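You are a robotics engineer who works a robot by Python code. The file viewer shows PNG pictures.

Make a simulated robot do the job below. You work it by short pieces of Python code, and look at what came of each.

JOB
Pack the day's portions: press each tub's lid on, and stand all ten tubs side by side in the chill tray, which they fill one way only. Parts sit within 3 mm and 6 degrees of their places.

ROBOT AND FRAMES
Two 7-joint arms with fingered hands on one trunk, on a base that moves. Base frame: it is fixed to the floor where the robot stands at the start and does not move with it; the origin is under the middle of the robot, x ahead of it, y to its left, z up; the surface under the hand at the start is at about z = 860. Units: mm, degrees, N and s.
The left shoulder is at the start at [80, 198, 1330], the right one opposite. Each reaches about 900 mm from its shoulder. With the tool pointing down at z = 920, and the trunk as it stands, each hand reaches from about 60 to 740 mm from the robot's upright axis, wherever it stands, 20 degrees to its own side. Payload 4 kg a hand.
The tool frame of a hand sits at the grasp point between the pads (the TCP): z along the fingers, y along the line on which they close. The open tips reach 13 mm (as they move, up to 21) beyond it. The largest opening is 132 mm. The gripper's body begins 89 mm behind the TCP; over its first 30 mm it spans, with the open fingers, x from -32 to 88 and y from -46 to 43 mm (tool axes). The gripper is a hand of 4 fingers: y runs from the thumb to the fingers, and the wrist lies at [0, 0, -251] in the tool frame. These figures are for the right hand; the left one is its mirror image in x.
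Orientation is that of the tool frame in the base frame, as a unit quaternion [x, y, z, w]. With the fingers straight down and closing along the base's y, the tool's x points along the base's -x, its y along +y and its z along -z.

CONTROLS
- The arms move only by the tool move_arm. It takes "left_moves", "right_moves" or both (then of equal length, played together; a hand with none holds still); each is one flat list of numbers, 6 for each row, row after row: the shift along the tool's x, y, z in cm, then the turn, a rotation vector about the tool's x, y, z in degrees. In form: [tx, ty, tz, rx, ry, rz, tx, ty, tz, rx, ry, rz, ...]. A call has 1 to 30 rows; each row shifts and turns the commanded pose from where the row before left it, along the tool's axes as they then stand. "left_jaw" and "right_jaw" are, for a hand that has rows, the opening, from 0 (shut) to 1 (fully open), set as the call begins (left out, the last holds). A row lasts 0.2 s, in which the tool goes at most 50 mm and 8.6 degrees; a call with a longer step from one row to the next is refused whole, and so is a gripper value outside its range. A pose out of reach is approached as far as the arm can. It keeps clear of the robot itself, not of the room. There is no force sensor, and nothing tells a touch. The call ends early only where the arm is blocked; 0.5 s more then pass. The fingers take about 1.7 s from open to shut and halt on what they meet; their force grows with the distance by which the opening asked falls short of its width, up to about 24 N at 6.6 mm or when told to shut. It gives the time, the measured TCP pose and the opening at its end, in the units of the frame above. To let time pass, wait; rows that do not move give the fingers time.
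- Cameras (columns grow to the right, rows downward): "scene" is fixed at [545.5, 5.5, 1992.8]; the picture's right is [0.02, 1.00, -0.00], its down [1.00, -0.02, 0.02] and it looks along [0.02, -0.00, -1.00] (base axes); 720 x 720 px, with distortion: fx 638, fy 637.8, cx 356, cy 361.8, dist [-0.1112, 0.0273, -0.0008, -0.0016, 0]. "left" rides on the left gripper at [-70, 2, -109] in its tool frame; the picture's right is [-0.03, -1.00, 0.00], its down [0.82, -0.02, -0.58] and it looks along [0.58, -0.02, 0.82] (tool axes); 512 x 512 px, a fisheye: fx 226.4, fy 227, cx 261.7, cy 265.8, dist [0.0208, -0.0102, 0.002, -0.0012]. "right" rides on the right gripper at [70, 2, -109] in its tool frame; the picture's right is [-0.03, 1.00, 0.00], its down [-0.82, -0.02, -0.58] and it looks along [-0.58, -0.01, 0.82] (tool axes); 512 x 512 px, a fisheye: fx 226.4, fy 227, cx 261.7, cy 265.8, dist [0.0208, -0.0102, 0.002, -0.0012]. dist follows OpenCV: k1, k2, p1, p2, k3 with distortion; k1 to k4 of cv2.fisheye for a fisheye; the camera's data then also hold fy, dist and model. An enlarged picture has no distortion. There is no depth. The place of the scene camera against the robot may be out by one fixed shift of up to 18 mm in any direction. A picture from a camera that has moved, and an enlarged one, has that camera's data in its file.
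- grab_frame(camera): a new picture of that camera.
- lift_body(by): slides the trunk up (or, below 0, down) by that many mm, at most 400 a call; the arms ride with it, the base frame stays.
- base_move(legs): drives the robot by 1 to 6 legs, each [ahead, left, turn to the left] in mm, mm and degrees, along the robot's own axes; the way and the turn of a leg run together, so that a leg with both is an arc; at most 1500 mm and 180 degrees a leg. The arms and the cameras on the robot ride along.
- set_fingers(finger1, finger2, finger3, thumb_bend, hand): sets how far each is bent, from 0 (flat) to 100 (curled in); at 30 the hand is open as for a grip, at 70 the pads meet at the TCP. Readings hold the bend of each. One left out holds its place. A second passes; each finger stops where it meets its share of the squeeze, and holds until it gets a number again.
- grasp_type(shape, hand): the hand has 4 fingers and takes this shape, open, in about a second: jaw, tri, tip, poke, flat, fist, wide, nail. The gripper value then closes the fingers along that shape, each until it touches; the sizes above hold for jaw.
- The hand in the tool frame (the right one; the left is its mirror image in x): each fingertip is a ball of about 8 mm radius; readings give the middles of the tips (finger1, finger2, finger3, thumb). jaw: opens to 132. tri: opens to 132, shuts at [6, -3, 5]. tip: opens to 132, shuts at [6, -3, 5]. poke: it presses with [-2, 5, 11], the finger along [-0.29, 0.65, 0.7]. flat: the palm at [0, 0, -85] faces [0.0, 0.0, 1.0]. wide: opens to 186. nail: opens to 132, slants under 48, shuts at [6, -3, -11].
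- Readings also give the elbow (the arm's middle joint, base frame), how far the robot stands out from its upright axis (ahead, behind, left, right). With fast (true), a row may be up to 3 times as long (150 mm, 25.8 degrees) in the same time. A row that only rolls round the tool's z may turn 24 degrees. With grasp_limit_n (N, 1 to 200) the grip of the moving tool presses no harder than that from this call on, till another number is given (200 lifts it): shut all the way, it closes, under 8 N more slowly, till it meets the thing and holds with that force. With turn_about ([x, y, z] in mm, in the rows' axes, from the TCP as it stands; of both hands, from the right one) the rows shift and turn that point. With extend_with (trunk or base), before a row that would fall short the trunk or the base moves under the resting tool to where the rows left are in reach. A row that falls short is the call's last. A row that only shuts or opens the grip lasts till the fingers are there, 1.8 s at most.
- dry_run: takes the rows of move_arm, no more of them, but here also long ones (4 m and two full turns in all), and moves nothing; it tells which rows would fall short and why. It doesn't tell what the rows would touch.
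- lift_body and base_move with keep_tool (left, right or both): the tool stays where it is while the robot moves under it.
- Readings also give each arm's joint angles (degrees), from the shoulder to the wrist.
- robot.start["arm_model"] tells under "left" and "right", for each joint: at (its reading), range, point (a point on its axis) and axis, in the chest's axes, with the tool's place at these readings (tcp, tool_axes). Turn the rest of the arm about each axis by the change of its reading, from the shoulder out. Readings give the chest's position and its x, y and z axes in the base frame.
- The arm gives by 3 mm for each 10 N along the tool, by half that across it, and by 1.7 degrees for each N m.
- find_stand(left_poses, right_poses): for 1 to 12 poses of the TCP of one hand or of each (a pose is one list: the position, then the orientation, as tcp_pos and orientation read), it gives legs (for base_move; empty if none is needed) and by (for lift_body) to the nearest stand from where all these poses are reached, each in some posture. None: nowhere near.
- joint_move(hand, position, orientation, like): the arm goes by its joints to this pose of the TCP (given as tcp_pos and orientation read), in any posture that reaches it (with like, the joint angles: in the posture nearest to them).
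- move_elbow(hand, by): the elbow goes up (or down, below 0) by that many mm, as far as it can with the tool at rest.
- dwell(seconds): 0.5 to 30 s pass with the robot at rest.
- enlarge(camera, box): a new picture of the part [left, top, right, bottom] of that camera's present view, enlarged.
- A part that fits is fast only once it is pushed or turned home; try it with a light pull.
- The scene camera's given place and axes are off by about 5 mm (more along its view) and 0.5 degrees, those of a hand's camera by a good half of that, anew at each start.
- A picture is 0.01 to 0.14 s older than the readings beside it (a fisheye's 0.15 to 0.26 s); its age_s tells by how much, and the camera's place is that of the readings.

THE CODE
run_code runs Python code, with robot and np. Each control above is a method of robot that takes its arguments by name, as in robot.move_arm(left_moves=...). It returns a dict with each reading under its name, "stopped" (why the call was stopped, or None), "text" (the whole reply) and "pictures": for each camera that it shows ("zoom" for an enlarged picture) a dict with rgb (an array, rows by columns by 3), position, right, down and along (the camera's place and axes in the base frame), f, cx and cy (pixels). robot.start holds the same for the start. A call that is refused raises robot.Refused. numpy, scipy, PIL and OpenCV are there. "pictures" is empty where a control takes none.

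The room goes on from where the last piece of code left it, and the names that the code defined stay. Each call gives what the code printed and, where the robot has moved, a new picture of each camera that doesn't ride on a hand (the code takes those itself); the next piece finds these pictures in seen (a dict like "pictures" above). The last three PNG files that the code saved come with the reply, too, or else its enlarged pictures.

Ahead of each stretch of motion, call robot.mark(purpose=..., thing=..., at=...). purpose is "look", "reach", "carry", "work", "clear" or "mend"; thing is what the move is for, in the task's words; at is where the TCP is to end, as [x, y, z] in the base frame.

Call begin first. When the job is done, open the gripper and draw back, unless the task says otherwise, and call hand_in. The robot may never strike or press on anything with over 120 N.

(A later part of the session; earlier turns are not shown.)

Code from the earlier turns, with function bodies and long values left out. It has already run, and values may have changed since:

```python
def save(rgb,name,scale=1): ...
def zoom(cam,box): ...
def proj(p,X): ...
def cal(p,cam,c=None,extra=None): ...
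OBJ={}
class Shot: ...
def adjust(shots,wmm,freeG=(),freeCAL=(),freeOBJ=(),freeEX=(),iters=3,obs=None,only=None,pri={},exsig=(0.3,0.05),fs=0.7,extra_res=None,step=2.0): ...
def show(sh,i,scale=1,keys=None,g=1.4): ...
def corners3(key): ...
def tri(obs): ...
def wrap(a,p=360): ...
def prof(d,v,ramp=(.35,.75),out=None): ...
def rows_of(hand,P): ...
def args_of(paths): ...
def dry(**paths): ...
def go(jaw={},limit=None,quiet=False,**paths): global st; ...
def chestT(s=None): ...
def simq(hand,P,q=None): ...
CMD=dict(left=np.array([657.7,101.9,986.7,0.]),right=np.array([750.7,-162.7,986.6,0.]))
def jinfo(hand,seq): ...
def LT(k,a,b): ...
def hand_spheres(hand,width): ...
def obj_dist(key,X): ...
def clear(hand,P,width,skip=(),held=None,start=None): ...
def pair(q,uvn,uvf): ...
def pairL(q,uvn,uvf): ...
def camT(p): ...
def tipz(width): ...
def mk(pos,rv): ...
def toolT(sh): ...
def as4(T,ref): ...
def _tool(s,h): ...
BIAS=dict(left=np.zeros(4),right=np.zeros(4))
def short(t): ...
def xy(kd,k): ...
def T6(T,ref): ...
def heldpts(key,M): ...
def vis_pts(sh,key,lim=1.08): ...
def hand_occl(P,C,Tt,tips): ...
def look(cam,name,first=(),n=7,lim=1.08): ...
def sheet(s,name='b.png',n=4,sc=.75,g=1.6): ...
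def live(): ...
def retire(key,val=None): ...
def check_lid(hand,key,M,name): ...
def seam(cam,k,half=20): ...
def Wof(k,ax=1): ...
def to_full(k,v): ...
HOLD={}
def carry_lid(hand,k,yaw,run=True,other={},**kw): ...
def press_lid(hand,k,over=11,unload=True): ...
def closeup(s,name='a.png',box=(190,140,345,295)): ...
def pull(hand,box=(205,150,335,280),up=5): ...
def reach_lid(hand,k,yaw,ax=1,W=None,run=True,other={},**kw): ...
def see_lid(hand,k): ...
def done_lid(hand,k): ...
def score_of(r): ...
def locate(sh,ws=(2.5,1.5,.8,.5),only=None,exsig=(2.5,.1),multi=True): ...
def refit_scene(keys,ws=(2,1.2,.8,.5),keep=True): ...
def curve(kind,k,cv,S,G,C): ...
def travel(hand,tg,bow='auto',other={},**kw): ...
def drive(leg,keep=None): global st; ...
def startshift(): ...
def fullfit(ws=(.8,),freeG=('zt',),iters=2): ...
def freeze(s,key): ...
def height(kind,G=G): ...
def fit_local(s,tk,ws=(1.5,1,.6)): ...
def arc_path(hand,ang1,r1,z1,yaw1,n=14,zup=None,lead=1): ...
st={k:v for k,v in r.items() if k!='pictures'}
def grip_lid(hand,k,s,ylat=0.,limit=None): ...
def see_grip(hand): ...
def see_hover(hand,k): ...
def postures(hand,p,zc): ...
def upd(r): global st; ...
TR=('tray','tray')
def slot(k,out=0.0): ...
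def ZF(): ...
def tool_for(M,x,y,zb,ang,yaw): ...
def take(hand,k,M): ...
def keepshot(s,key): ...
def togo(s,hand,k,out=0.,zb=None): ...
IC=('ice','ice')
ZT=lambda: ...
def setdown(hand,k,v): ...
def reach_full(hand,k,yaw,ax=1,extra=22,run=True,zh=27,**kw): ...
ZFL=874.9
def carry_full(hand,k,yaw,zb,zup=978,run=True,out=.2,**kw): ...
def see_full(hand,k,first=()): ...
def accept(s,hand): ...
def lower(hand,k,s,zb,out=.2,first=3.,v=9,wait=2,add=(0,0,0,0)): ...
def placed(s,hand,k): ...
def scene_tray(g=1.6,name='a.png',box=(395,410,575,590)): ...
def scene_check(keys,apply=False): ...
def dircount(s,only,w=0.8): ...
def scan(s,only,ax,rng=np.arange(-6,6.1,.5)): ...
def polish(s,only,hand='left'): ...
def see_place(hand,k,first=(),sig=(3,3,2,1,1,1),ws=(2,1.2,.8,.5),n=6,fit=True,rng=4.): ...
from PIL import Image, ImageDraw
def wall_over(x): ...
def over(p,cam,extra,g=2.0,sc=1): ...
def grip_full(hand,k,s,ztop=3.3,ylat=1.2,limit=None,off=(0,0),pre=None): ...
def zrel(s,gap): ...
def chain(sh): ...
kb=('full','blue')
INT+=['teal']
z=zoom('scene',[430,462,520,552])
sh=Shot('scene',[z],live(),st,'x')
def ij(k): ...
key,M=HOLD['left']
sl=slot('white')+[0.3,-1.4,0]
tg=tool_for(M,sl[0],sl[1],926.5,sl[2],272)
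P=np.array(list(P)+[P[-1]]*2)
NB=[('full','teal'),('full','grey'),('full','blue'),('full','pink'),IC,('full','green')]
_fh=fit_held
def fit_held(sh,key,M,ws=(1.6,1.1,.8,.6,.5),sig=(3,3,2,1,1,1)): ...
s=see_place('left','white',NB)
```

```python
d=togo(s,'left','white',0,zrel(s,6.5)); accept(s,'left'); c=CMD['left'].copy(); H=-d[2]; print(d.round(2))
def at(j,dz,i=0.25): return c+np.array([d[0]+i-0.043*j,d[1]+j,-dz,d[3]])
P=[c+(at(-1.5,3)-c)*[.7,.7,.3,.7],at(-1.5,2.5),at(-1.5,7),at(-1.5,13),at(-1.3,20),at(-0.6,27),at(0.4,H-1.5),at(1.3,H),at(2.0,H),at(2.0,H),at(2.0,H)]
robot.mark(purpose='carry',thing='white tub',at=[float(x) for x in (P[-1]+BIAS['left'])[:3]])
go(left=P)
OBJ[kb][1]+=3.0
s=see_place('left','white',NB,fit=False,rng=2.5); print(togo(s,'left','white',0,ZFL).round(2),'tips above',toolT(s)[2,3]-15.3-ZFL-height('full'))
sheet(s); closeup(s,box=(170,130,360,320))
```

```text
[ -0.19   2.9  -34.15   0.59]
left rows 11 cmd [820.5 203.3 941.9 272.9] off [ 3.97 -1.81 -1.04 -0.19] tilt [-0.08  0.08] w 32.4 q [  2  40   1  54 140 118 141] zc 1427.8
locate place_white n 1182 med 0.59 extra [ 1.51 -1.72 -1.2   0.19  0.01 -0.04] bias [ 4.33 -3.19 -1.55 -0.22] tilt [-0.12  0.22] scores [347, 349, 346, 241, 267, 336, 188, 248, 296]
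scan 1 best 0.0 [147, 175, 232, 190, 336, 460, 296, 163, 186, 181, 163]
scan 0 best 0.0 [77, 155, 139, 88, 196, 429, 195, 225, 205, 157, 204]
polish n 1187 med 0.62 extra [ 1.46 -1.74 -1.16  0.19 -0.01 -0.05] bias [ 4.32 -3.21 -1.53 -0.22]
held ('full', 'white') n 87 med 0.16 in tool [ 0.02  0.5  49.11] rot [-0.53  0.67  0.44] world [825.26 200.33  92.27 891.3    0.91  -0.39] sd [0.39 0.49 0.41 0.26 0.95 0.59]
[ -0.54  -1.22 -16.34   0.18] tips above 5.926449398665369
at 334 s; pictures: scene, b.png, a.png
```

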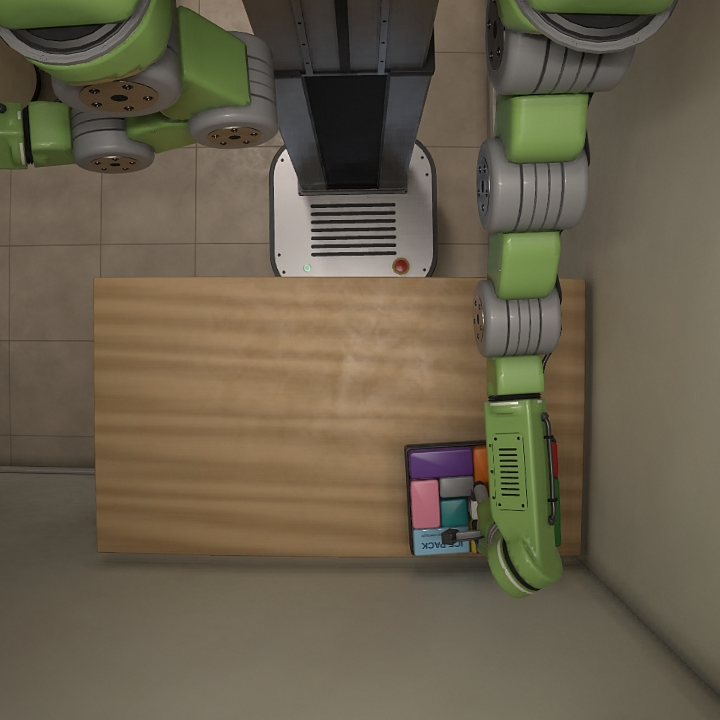

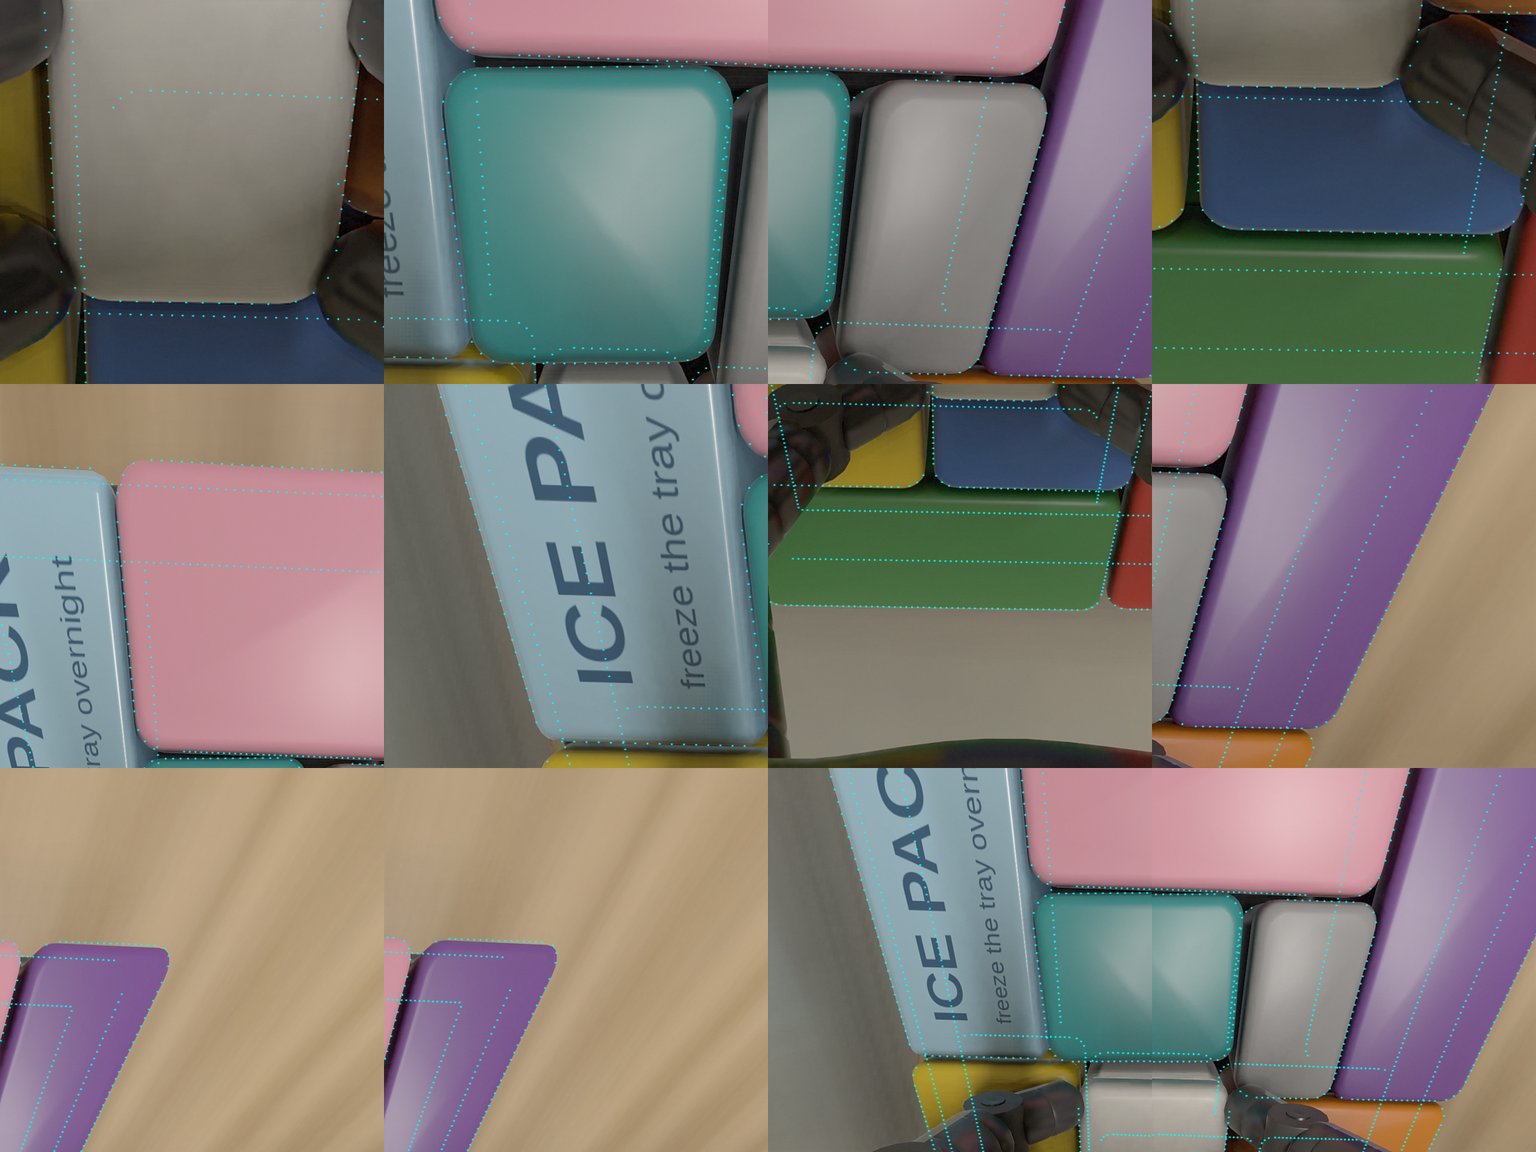

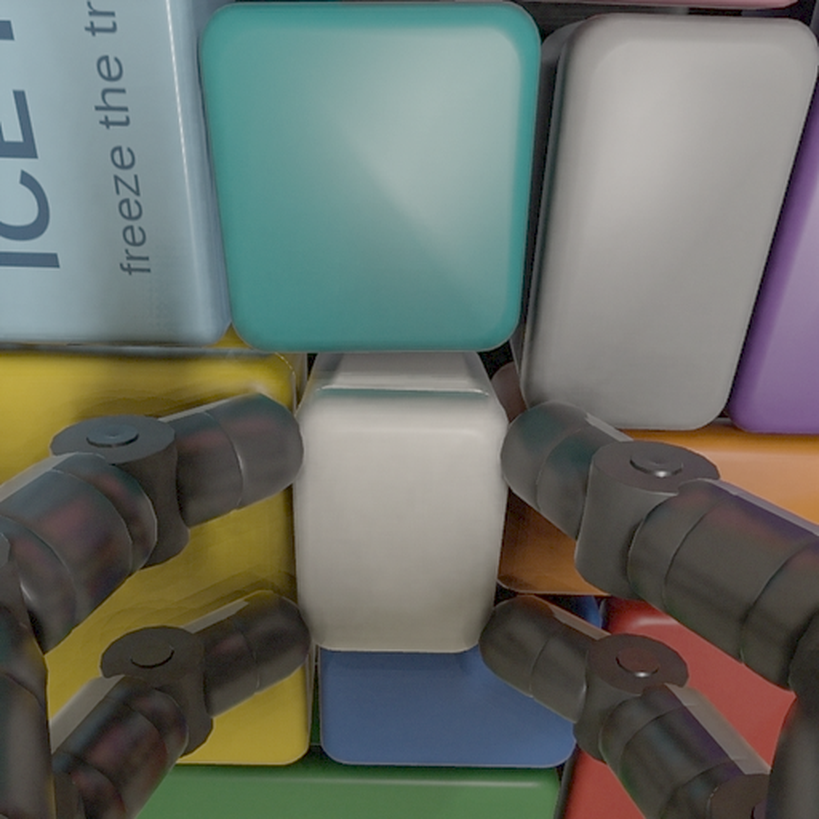

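```python
d=togo(s,'left','white',0,zrel(s,2.7))+[.3,.1,0,0]; v=T6(toolT(s)@s.M,92.45); accept(s,'left'); c=CMD['left'].copy(); print(d.round(2))
robot.mark(purpose='carry',thing='white tub',at=[float(x) for x in (c+d+BIAS['left'])[:3]])
go(left=[c+d*[1,1,.5,1],c+d,c+d])
setdown('left','white',v[:3]+[d[0],d[1],d[3]]); INT+=['white']
c=CMD['left'].copy()
robot.mark(purpose='clear',thing='white tub',at=[float(x) for x in (c+[0,0,24,0]+BIAS['left'])[:3]])
go(left=[c,c]+[c+[0,0,z,0] for z in (5,13,20,24,24,24)],jaw={'left':48})
def see_tray(name='tray',first=(),rng=2.5):
    s=look('left',name,list(first),n=7)
    s.pics+= [zoom('left',b) for b in ([120,100,270,250],[255,100,405,250],[120,235,270,385],[255,235,405,385],[185,150,345,310])]
    only=[('full',k) for k in ('red','green','yellow','purple','pink')]+[TR,IC]
    locate(s,ws=(2,1.2,.8,.5),only=only); R=np.arange(-rng,rng+.1,.5); scan(s,only,1,R); scan(s,only,0,R); polish(s,only); return s
s=see_tray(first=[('full',k) for k in ('white','teal','grey','blue','orange')])
sheet(s); save(show(s,-1,1.8,g=1.6),'a.png')
```

```text
[-0.24 -1.12 -3.22  0.18]
left rows 3 cmd [820.3 202.2 938.7 273.1] off [ 4.01 -2.49 -1.21 -0.37] tilt [-0.08  0.08] w 32.4 q [  2  40   1  54 140 117 141] zc 1427.8
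left rows 8 cmd [820.3 202.2 962.7 273.1] off [ 4.41 -1.49  0.19 -0.37] tilt [-0.08  0.08] w 48.0 q [  2  40   4  56 137 124 138] zc 1427.8
locate tray n 716 med 0.35 extra [ 1.27 -1.92 -0.28  0.11 -0.   -0.02] bias [ 3.97 -3.55 -0.18 -0.43] tilt [-0.06  0.33] scores [275, 274, 274, 174, 235, 275, 255, 210, 272]
scan 1 best 0.0 [94, 109, 125, 76, 117, 277, 182, 78, 111, 122, 78]
scan 0 best 0.0 [38, 91, 72, 82, 135, 331, 102, 92, 136, 82, 104]
polish n 718 med 0.35 extra [ 1.27 -1.91 -0.28  0.11 -0.   -0.02] bias [ 3.97 -3.55 -0.18 -0.43]
at 338 s; pictures: scene, b.png, a.png
```

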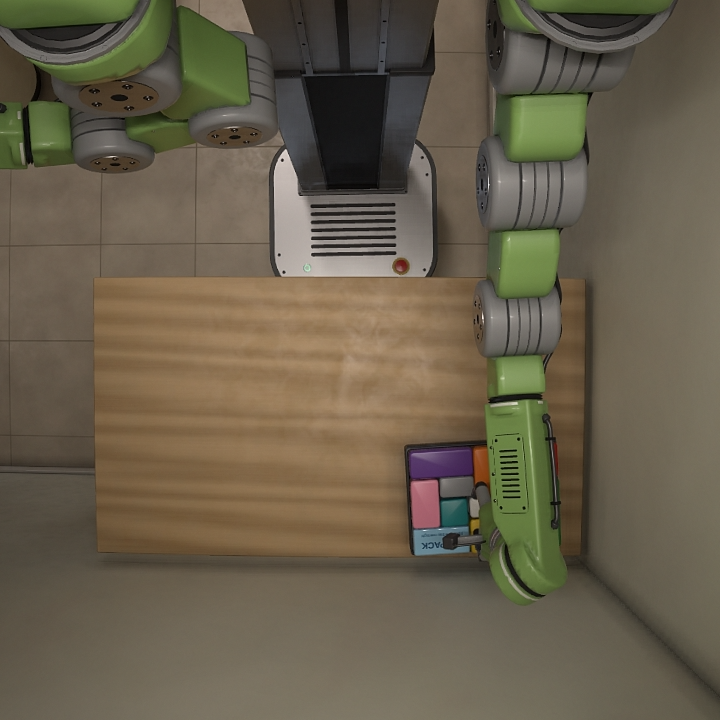

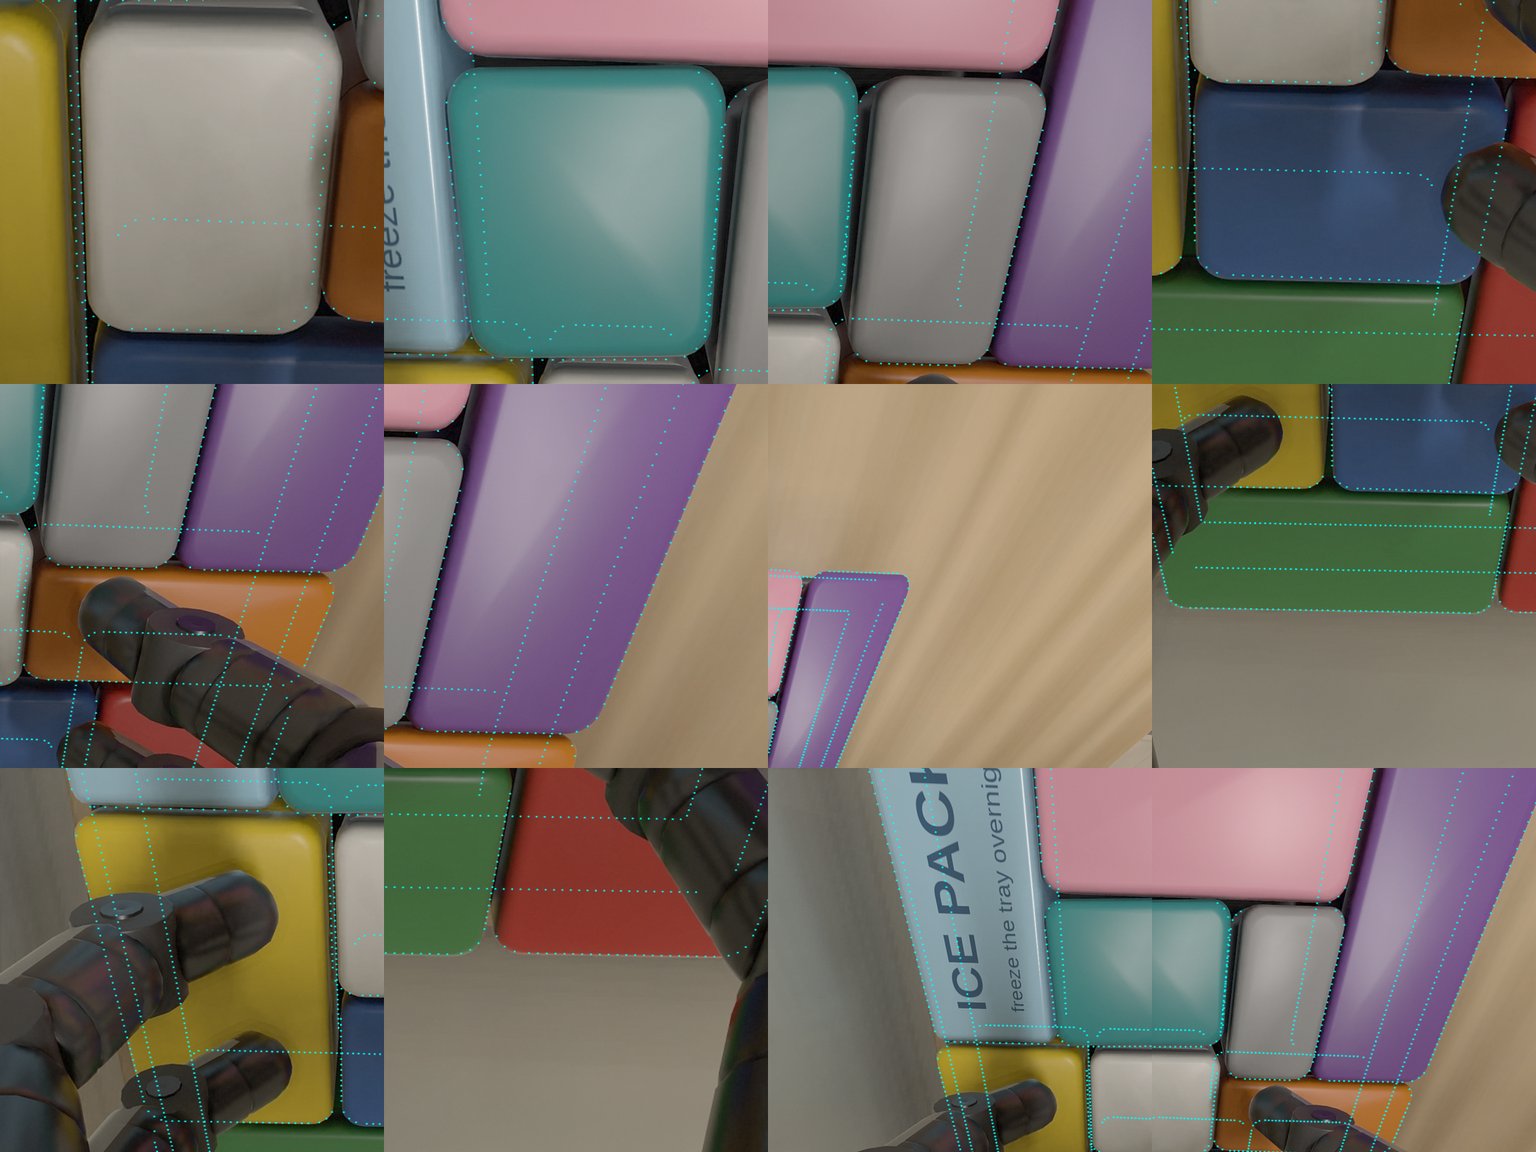

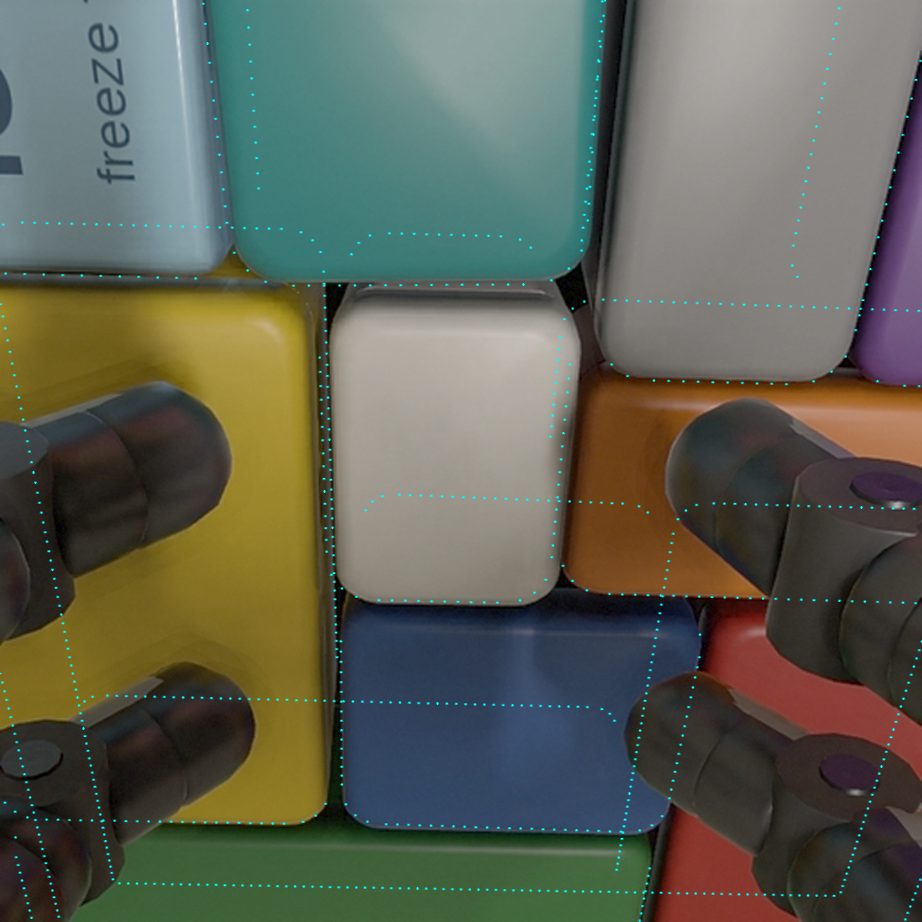

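```python
OBJ[('full','white')][:2]+=[-1.1,.5]
for k in ('white','blue','teal','grey','orange'):
    key=('full',k); v0=OBJ[key].copy()
    for w in (.9,.6,.45): r=adjust([s],w,freeOBJ=[key],only=[key],iters=2,pri={key:(v0,[1,1,1,1e-3,1e-3,1e-3])})
    print(k,'change',(OBJ[key]-v0)[:3].round(2),'ij',ij(k).round(2),'n',r['n'],'med',round(r['med'],2))
a=OBJ[IC]; t=OBJ[TR]; an=np.radians(t[2]-90); d=a[:2]-t[:2]; print('ice',np.cos(an)*d[0]+np.sin(an)*d[1]-66,-np.sin(an)*d[0]+np.cos(an)*d[1]+78,a)
save(show(s,-1,1.8,g=1.6),'a.png'); save(show(s,2,1.5,g=1.6),'b.png')
```

```text
white change [-0.31  0.05  0.07] ij [-0.99  1.05  0.07] n 172 med 0.27
blue change [-0.03  1.03  0.54] ij [-1.1   1.3  -0.49] n 204 med 0.19
teal change [-0.51 -0.48  0.22] ij [-0.21 -1.12  2.02] n 255 med 0.24
grey change [ 0.17 -0.13  0.09] ij [-2.11 -0.52 -0.04] n 154 med 0.12
orange change [-0.03  0.    0.13] ij [ 0.02 -1.3  -0.39] n 78 med 0.23
ice -0.3684022750857707 -0.10454079910715564 [881.22 129.11  92.5 ]
at 338 s; pictures: a.png, b.png
```

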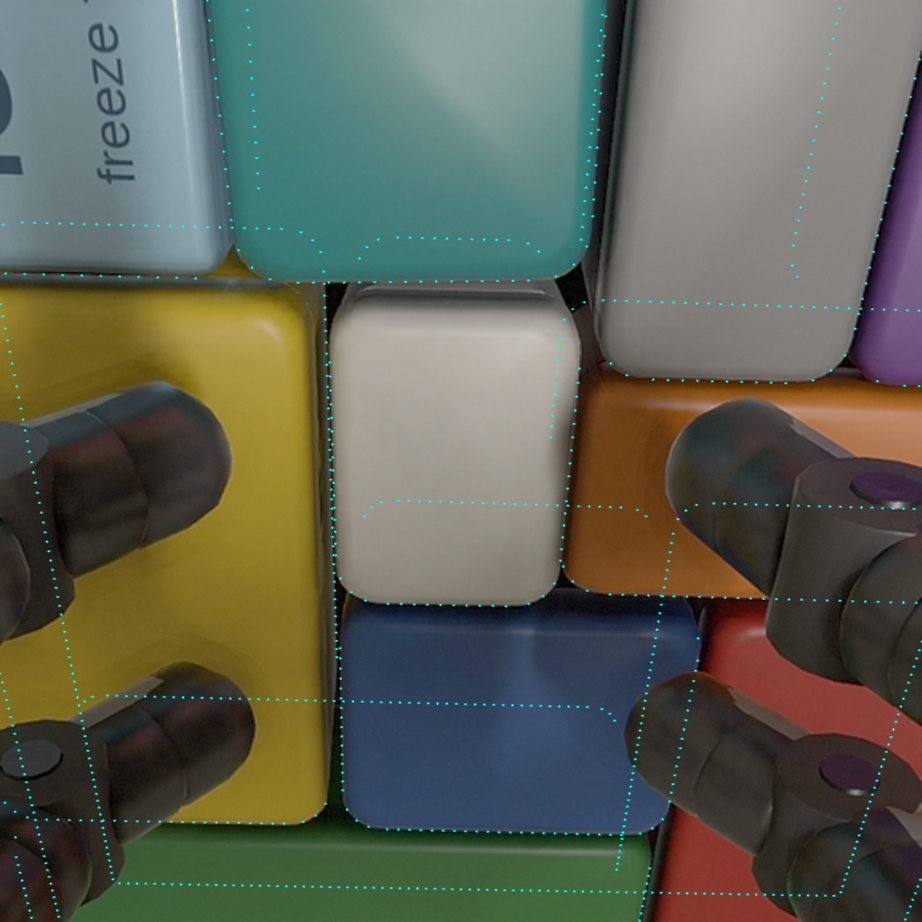

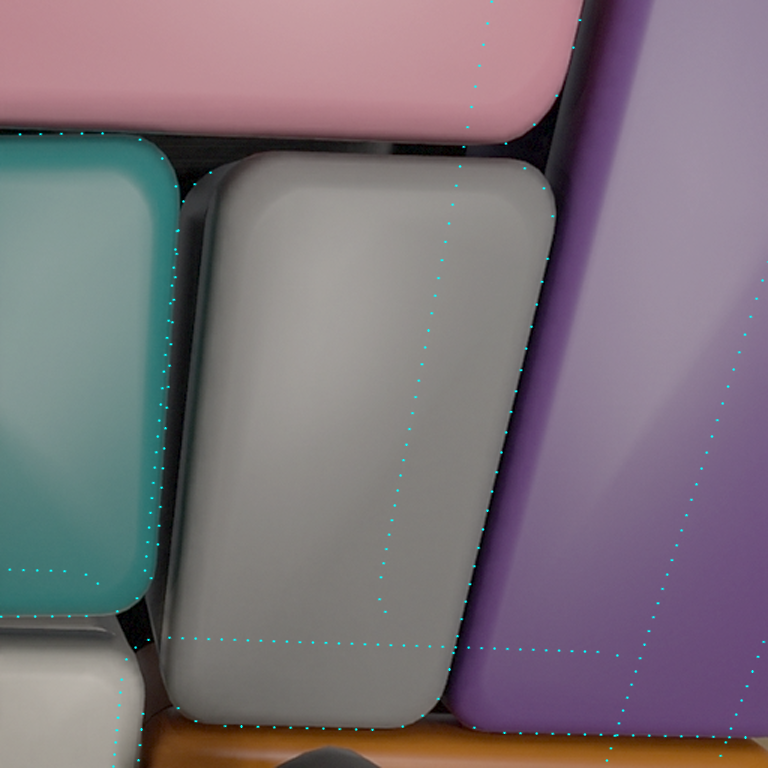

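```python
sT=s; HAND={k:OBJ[('full',k)].copy() for k in INT}
BIAS['left']=np.array([3.,-2,0,0]); c=CMD['left'].copy(); tg=np.array([620,40,1030,250.])
f=np.cumsum(prof(250,40,(.3,.65),(.3,.65))); P=[c+(tg-c)*[x,x,min(1,1.8*x),x] for x in f]
print(len(P),short(dry(left=P)),clear('left',P,132))
assert 'every row' in dry(left=P)
robot.mark(purpose='clear',thing='chill tray',at=[float(x) for x in tg[:3]])
go(left=P+[P[-1]],jaw={'left':132})
r=scene_check([('full',k) for k in INT]+[IC])
z=zoom('scene',[395,410,575,590]); sh=Shot('scene',[z],live(),st,'final')
save(np.array(Image.fromarray(np.clip(z['rgb']*1.5,0,255).astype(np.uint8)).resize((1008,1008),Image.LANCZOS)),'a.png'); save(show(sh,0,1.4,g=1.5),'b.png')
```

```text
9 every row is in reach {'orange_full': 32.0, 'yellow_full': 32.0, 'purple_full': 32.0, 'red_full': 32.5}
left rows 10 cmd [ 620.   40. 1030.  250.] off [ 2.   -1.9   0.6  -0.36] tilt [0.09 0.07] w 130.9 q [-22 -16  58  76 105 165 106] zc 1429.8
grey change [-0.13 -0.13 -0.01] vs slot [-2.22 -0.73 -0.05] n 39 med 0.19
green change [-0.12 -0.01  0.04] vs slot [ 0.32  0.81 -0.2 ] n 60 med 0.15
red change [0. 0. 0.] vs slot [-1.03  0.24 -0.3 ] n 1 med 0.0
purple change [0.38 0.39 0.81] vs slot [-0.77 -0.3   1.16] n 47 med 0.57
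yellow change [0.12 0.1  0.03] vs slot [0.61 0.4  0.16] n 69 med 0.16
pink change [-0.04 -0.43  0.1 ] vs slot [ 0.13 -0.83 -0.16] n 93 med 0.44
orange change [ 0.21  0.16 -0.31] vs slot [ 0.28 -1.14 -0.71] n 14 med 0.18
blue change [-0.18 -0.18  0.27] vs slot [-1.33  1.07 -0.22] n 36 med 0.16
teal change [0.49 0.2  0.32] vs slot [ 0.33 -0.93  2.34] n 37 med 0.39
white change [-0.14 -0.09  0.1 ] vs slot [-1.17  0.92  0.17] n 34 med 0.17
ice change [ 0.2   0.03 -0.02]  n 56 med 0.15
at 340 s; pictures: scene, a.png, b.png
```

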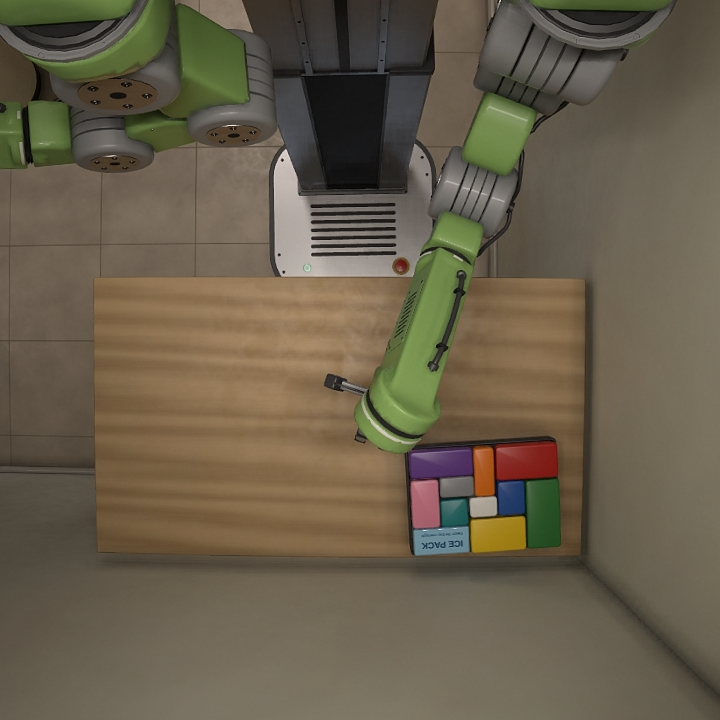

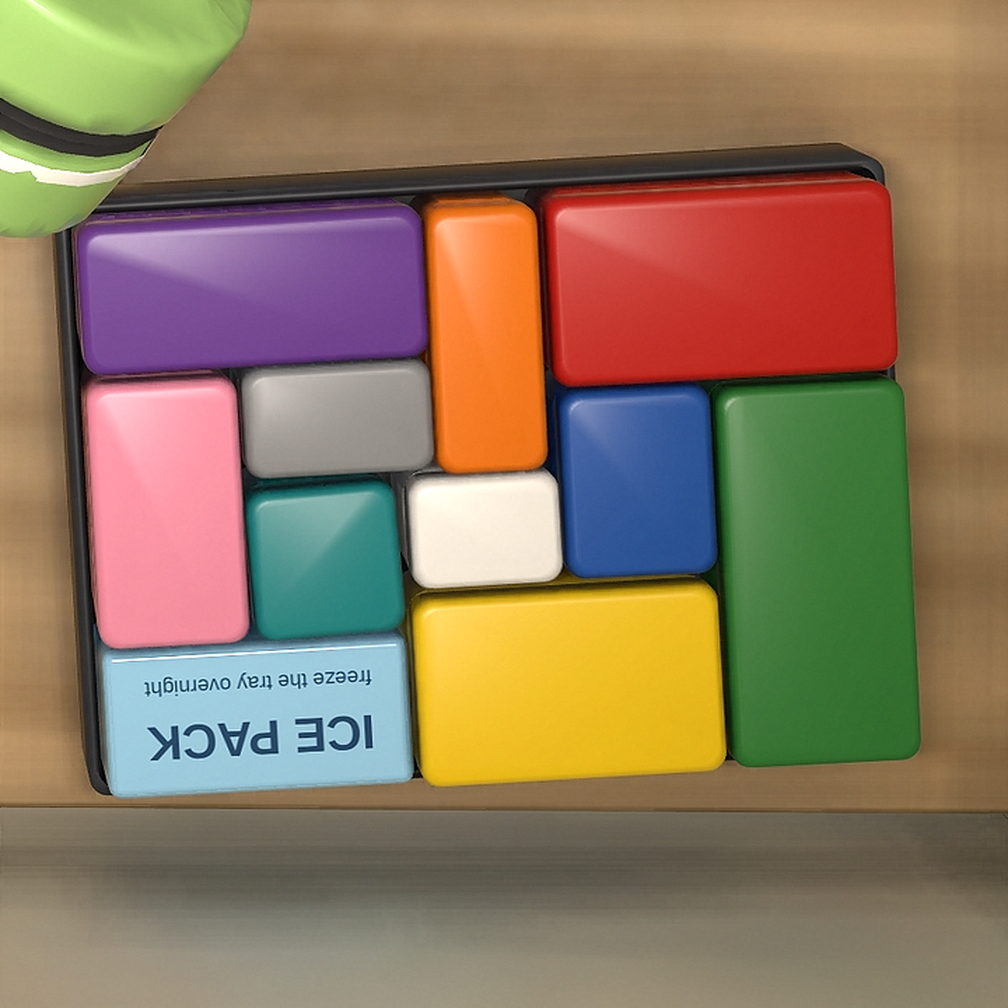

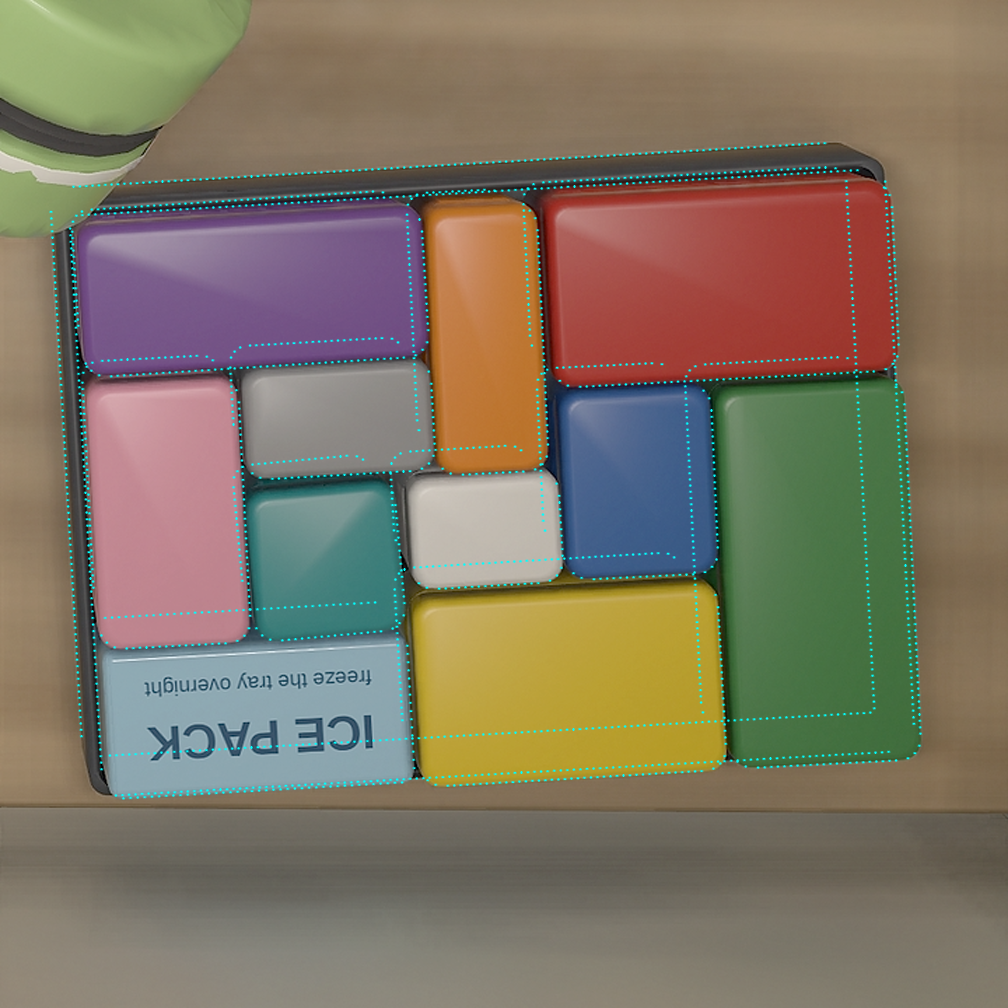

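```python
BIAS['left']=np.array([2.5,-2.5,0,-.3])
s=look('left','final',[('full',k) for k in ('white','blue','teal','orange')],n=5)
c=cal(s.base,'left',extra=None); U=proj(c,corners3(TR)); lo=U.min(0)-8; hi=U.max(0)+8; m=(lo+hi)/2; h=(hi-lo).max()/2
z=zoom('left',[int(m[0]-h),int(m[1]-h),int(m[0]+h),int(m[1]+h)])
save(np.array(Image.fromarray(np.clip(z['rgb']*1.5,0,255).astype(np.uint8)).resize((1024,1024),Image.LANCZOS)),'a.png')
print(st['left_gripper_width'],st['right_gripper_width'],st['left_tcp_pos'],st['right_tcp_pos'])
```

```text
130.9 72.2 [622.0, 38.1, 1030.6] [299.7, -592.8, 1059.5]
at 340 s; pictures: a.png
```

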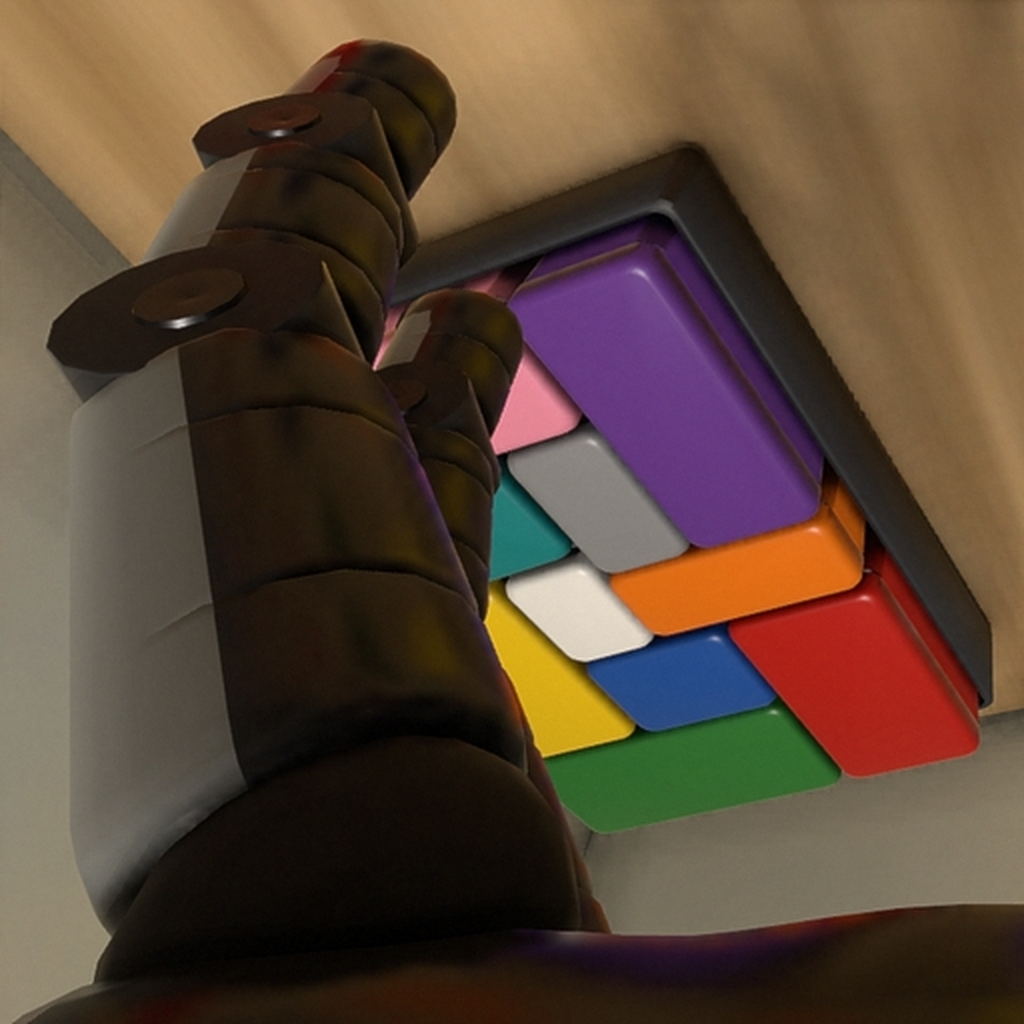

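Request:
hand_in()

```text
Handed in.
```

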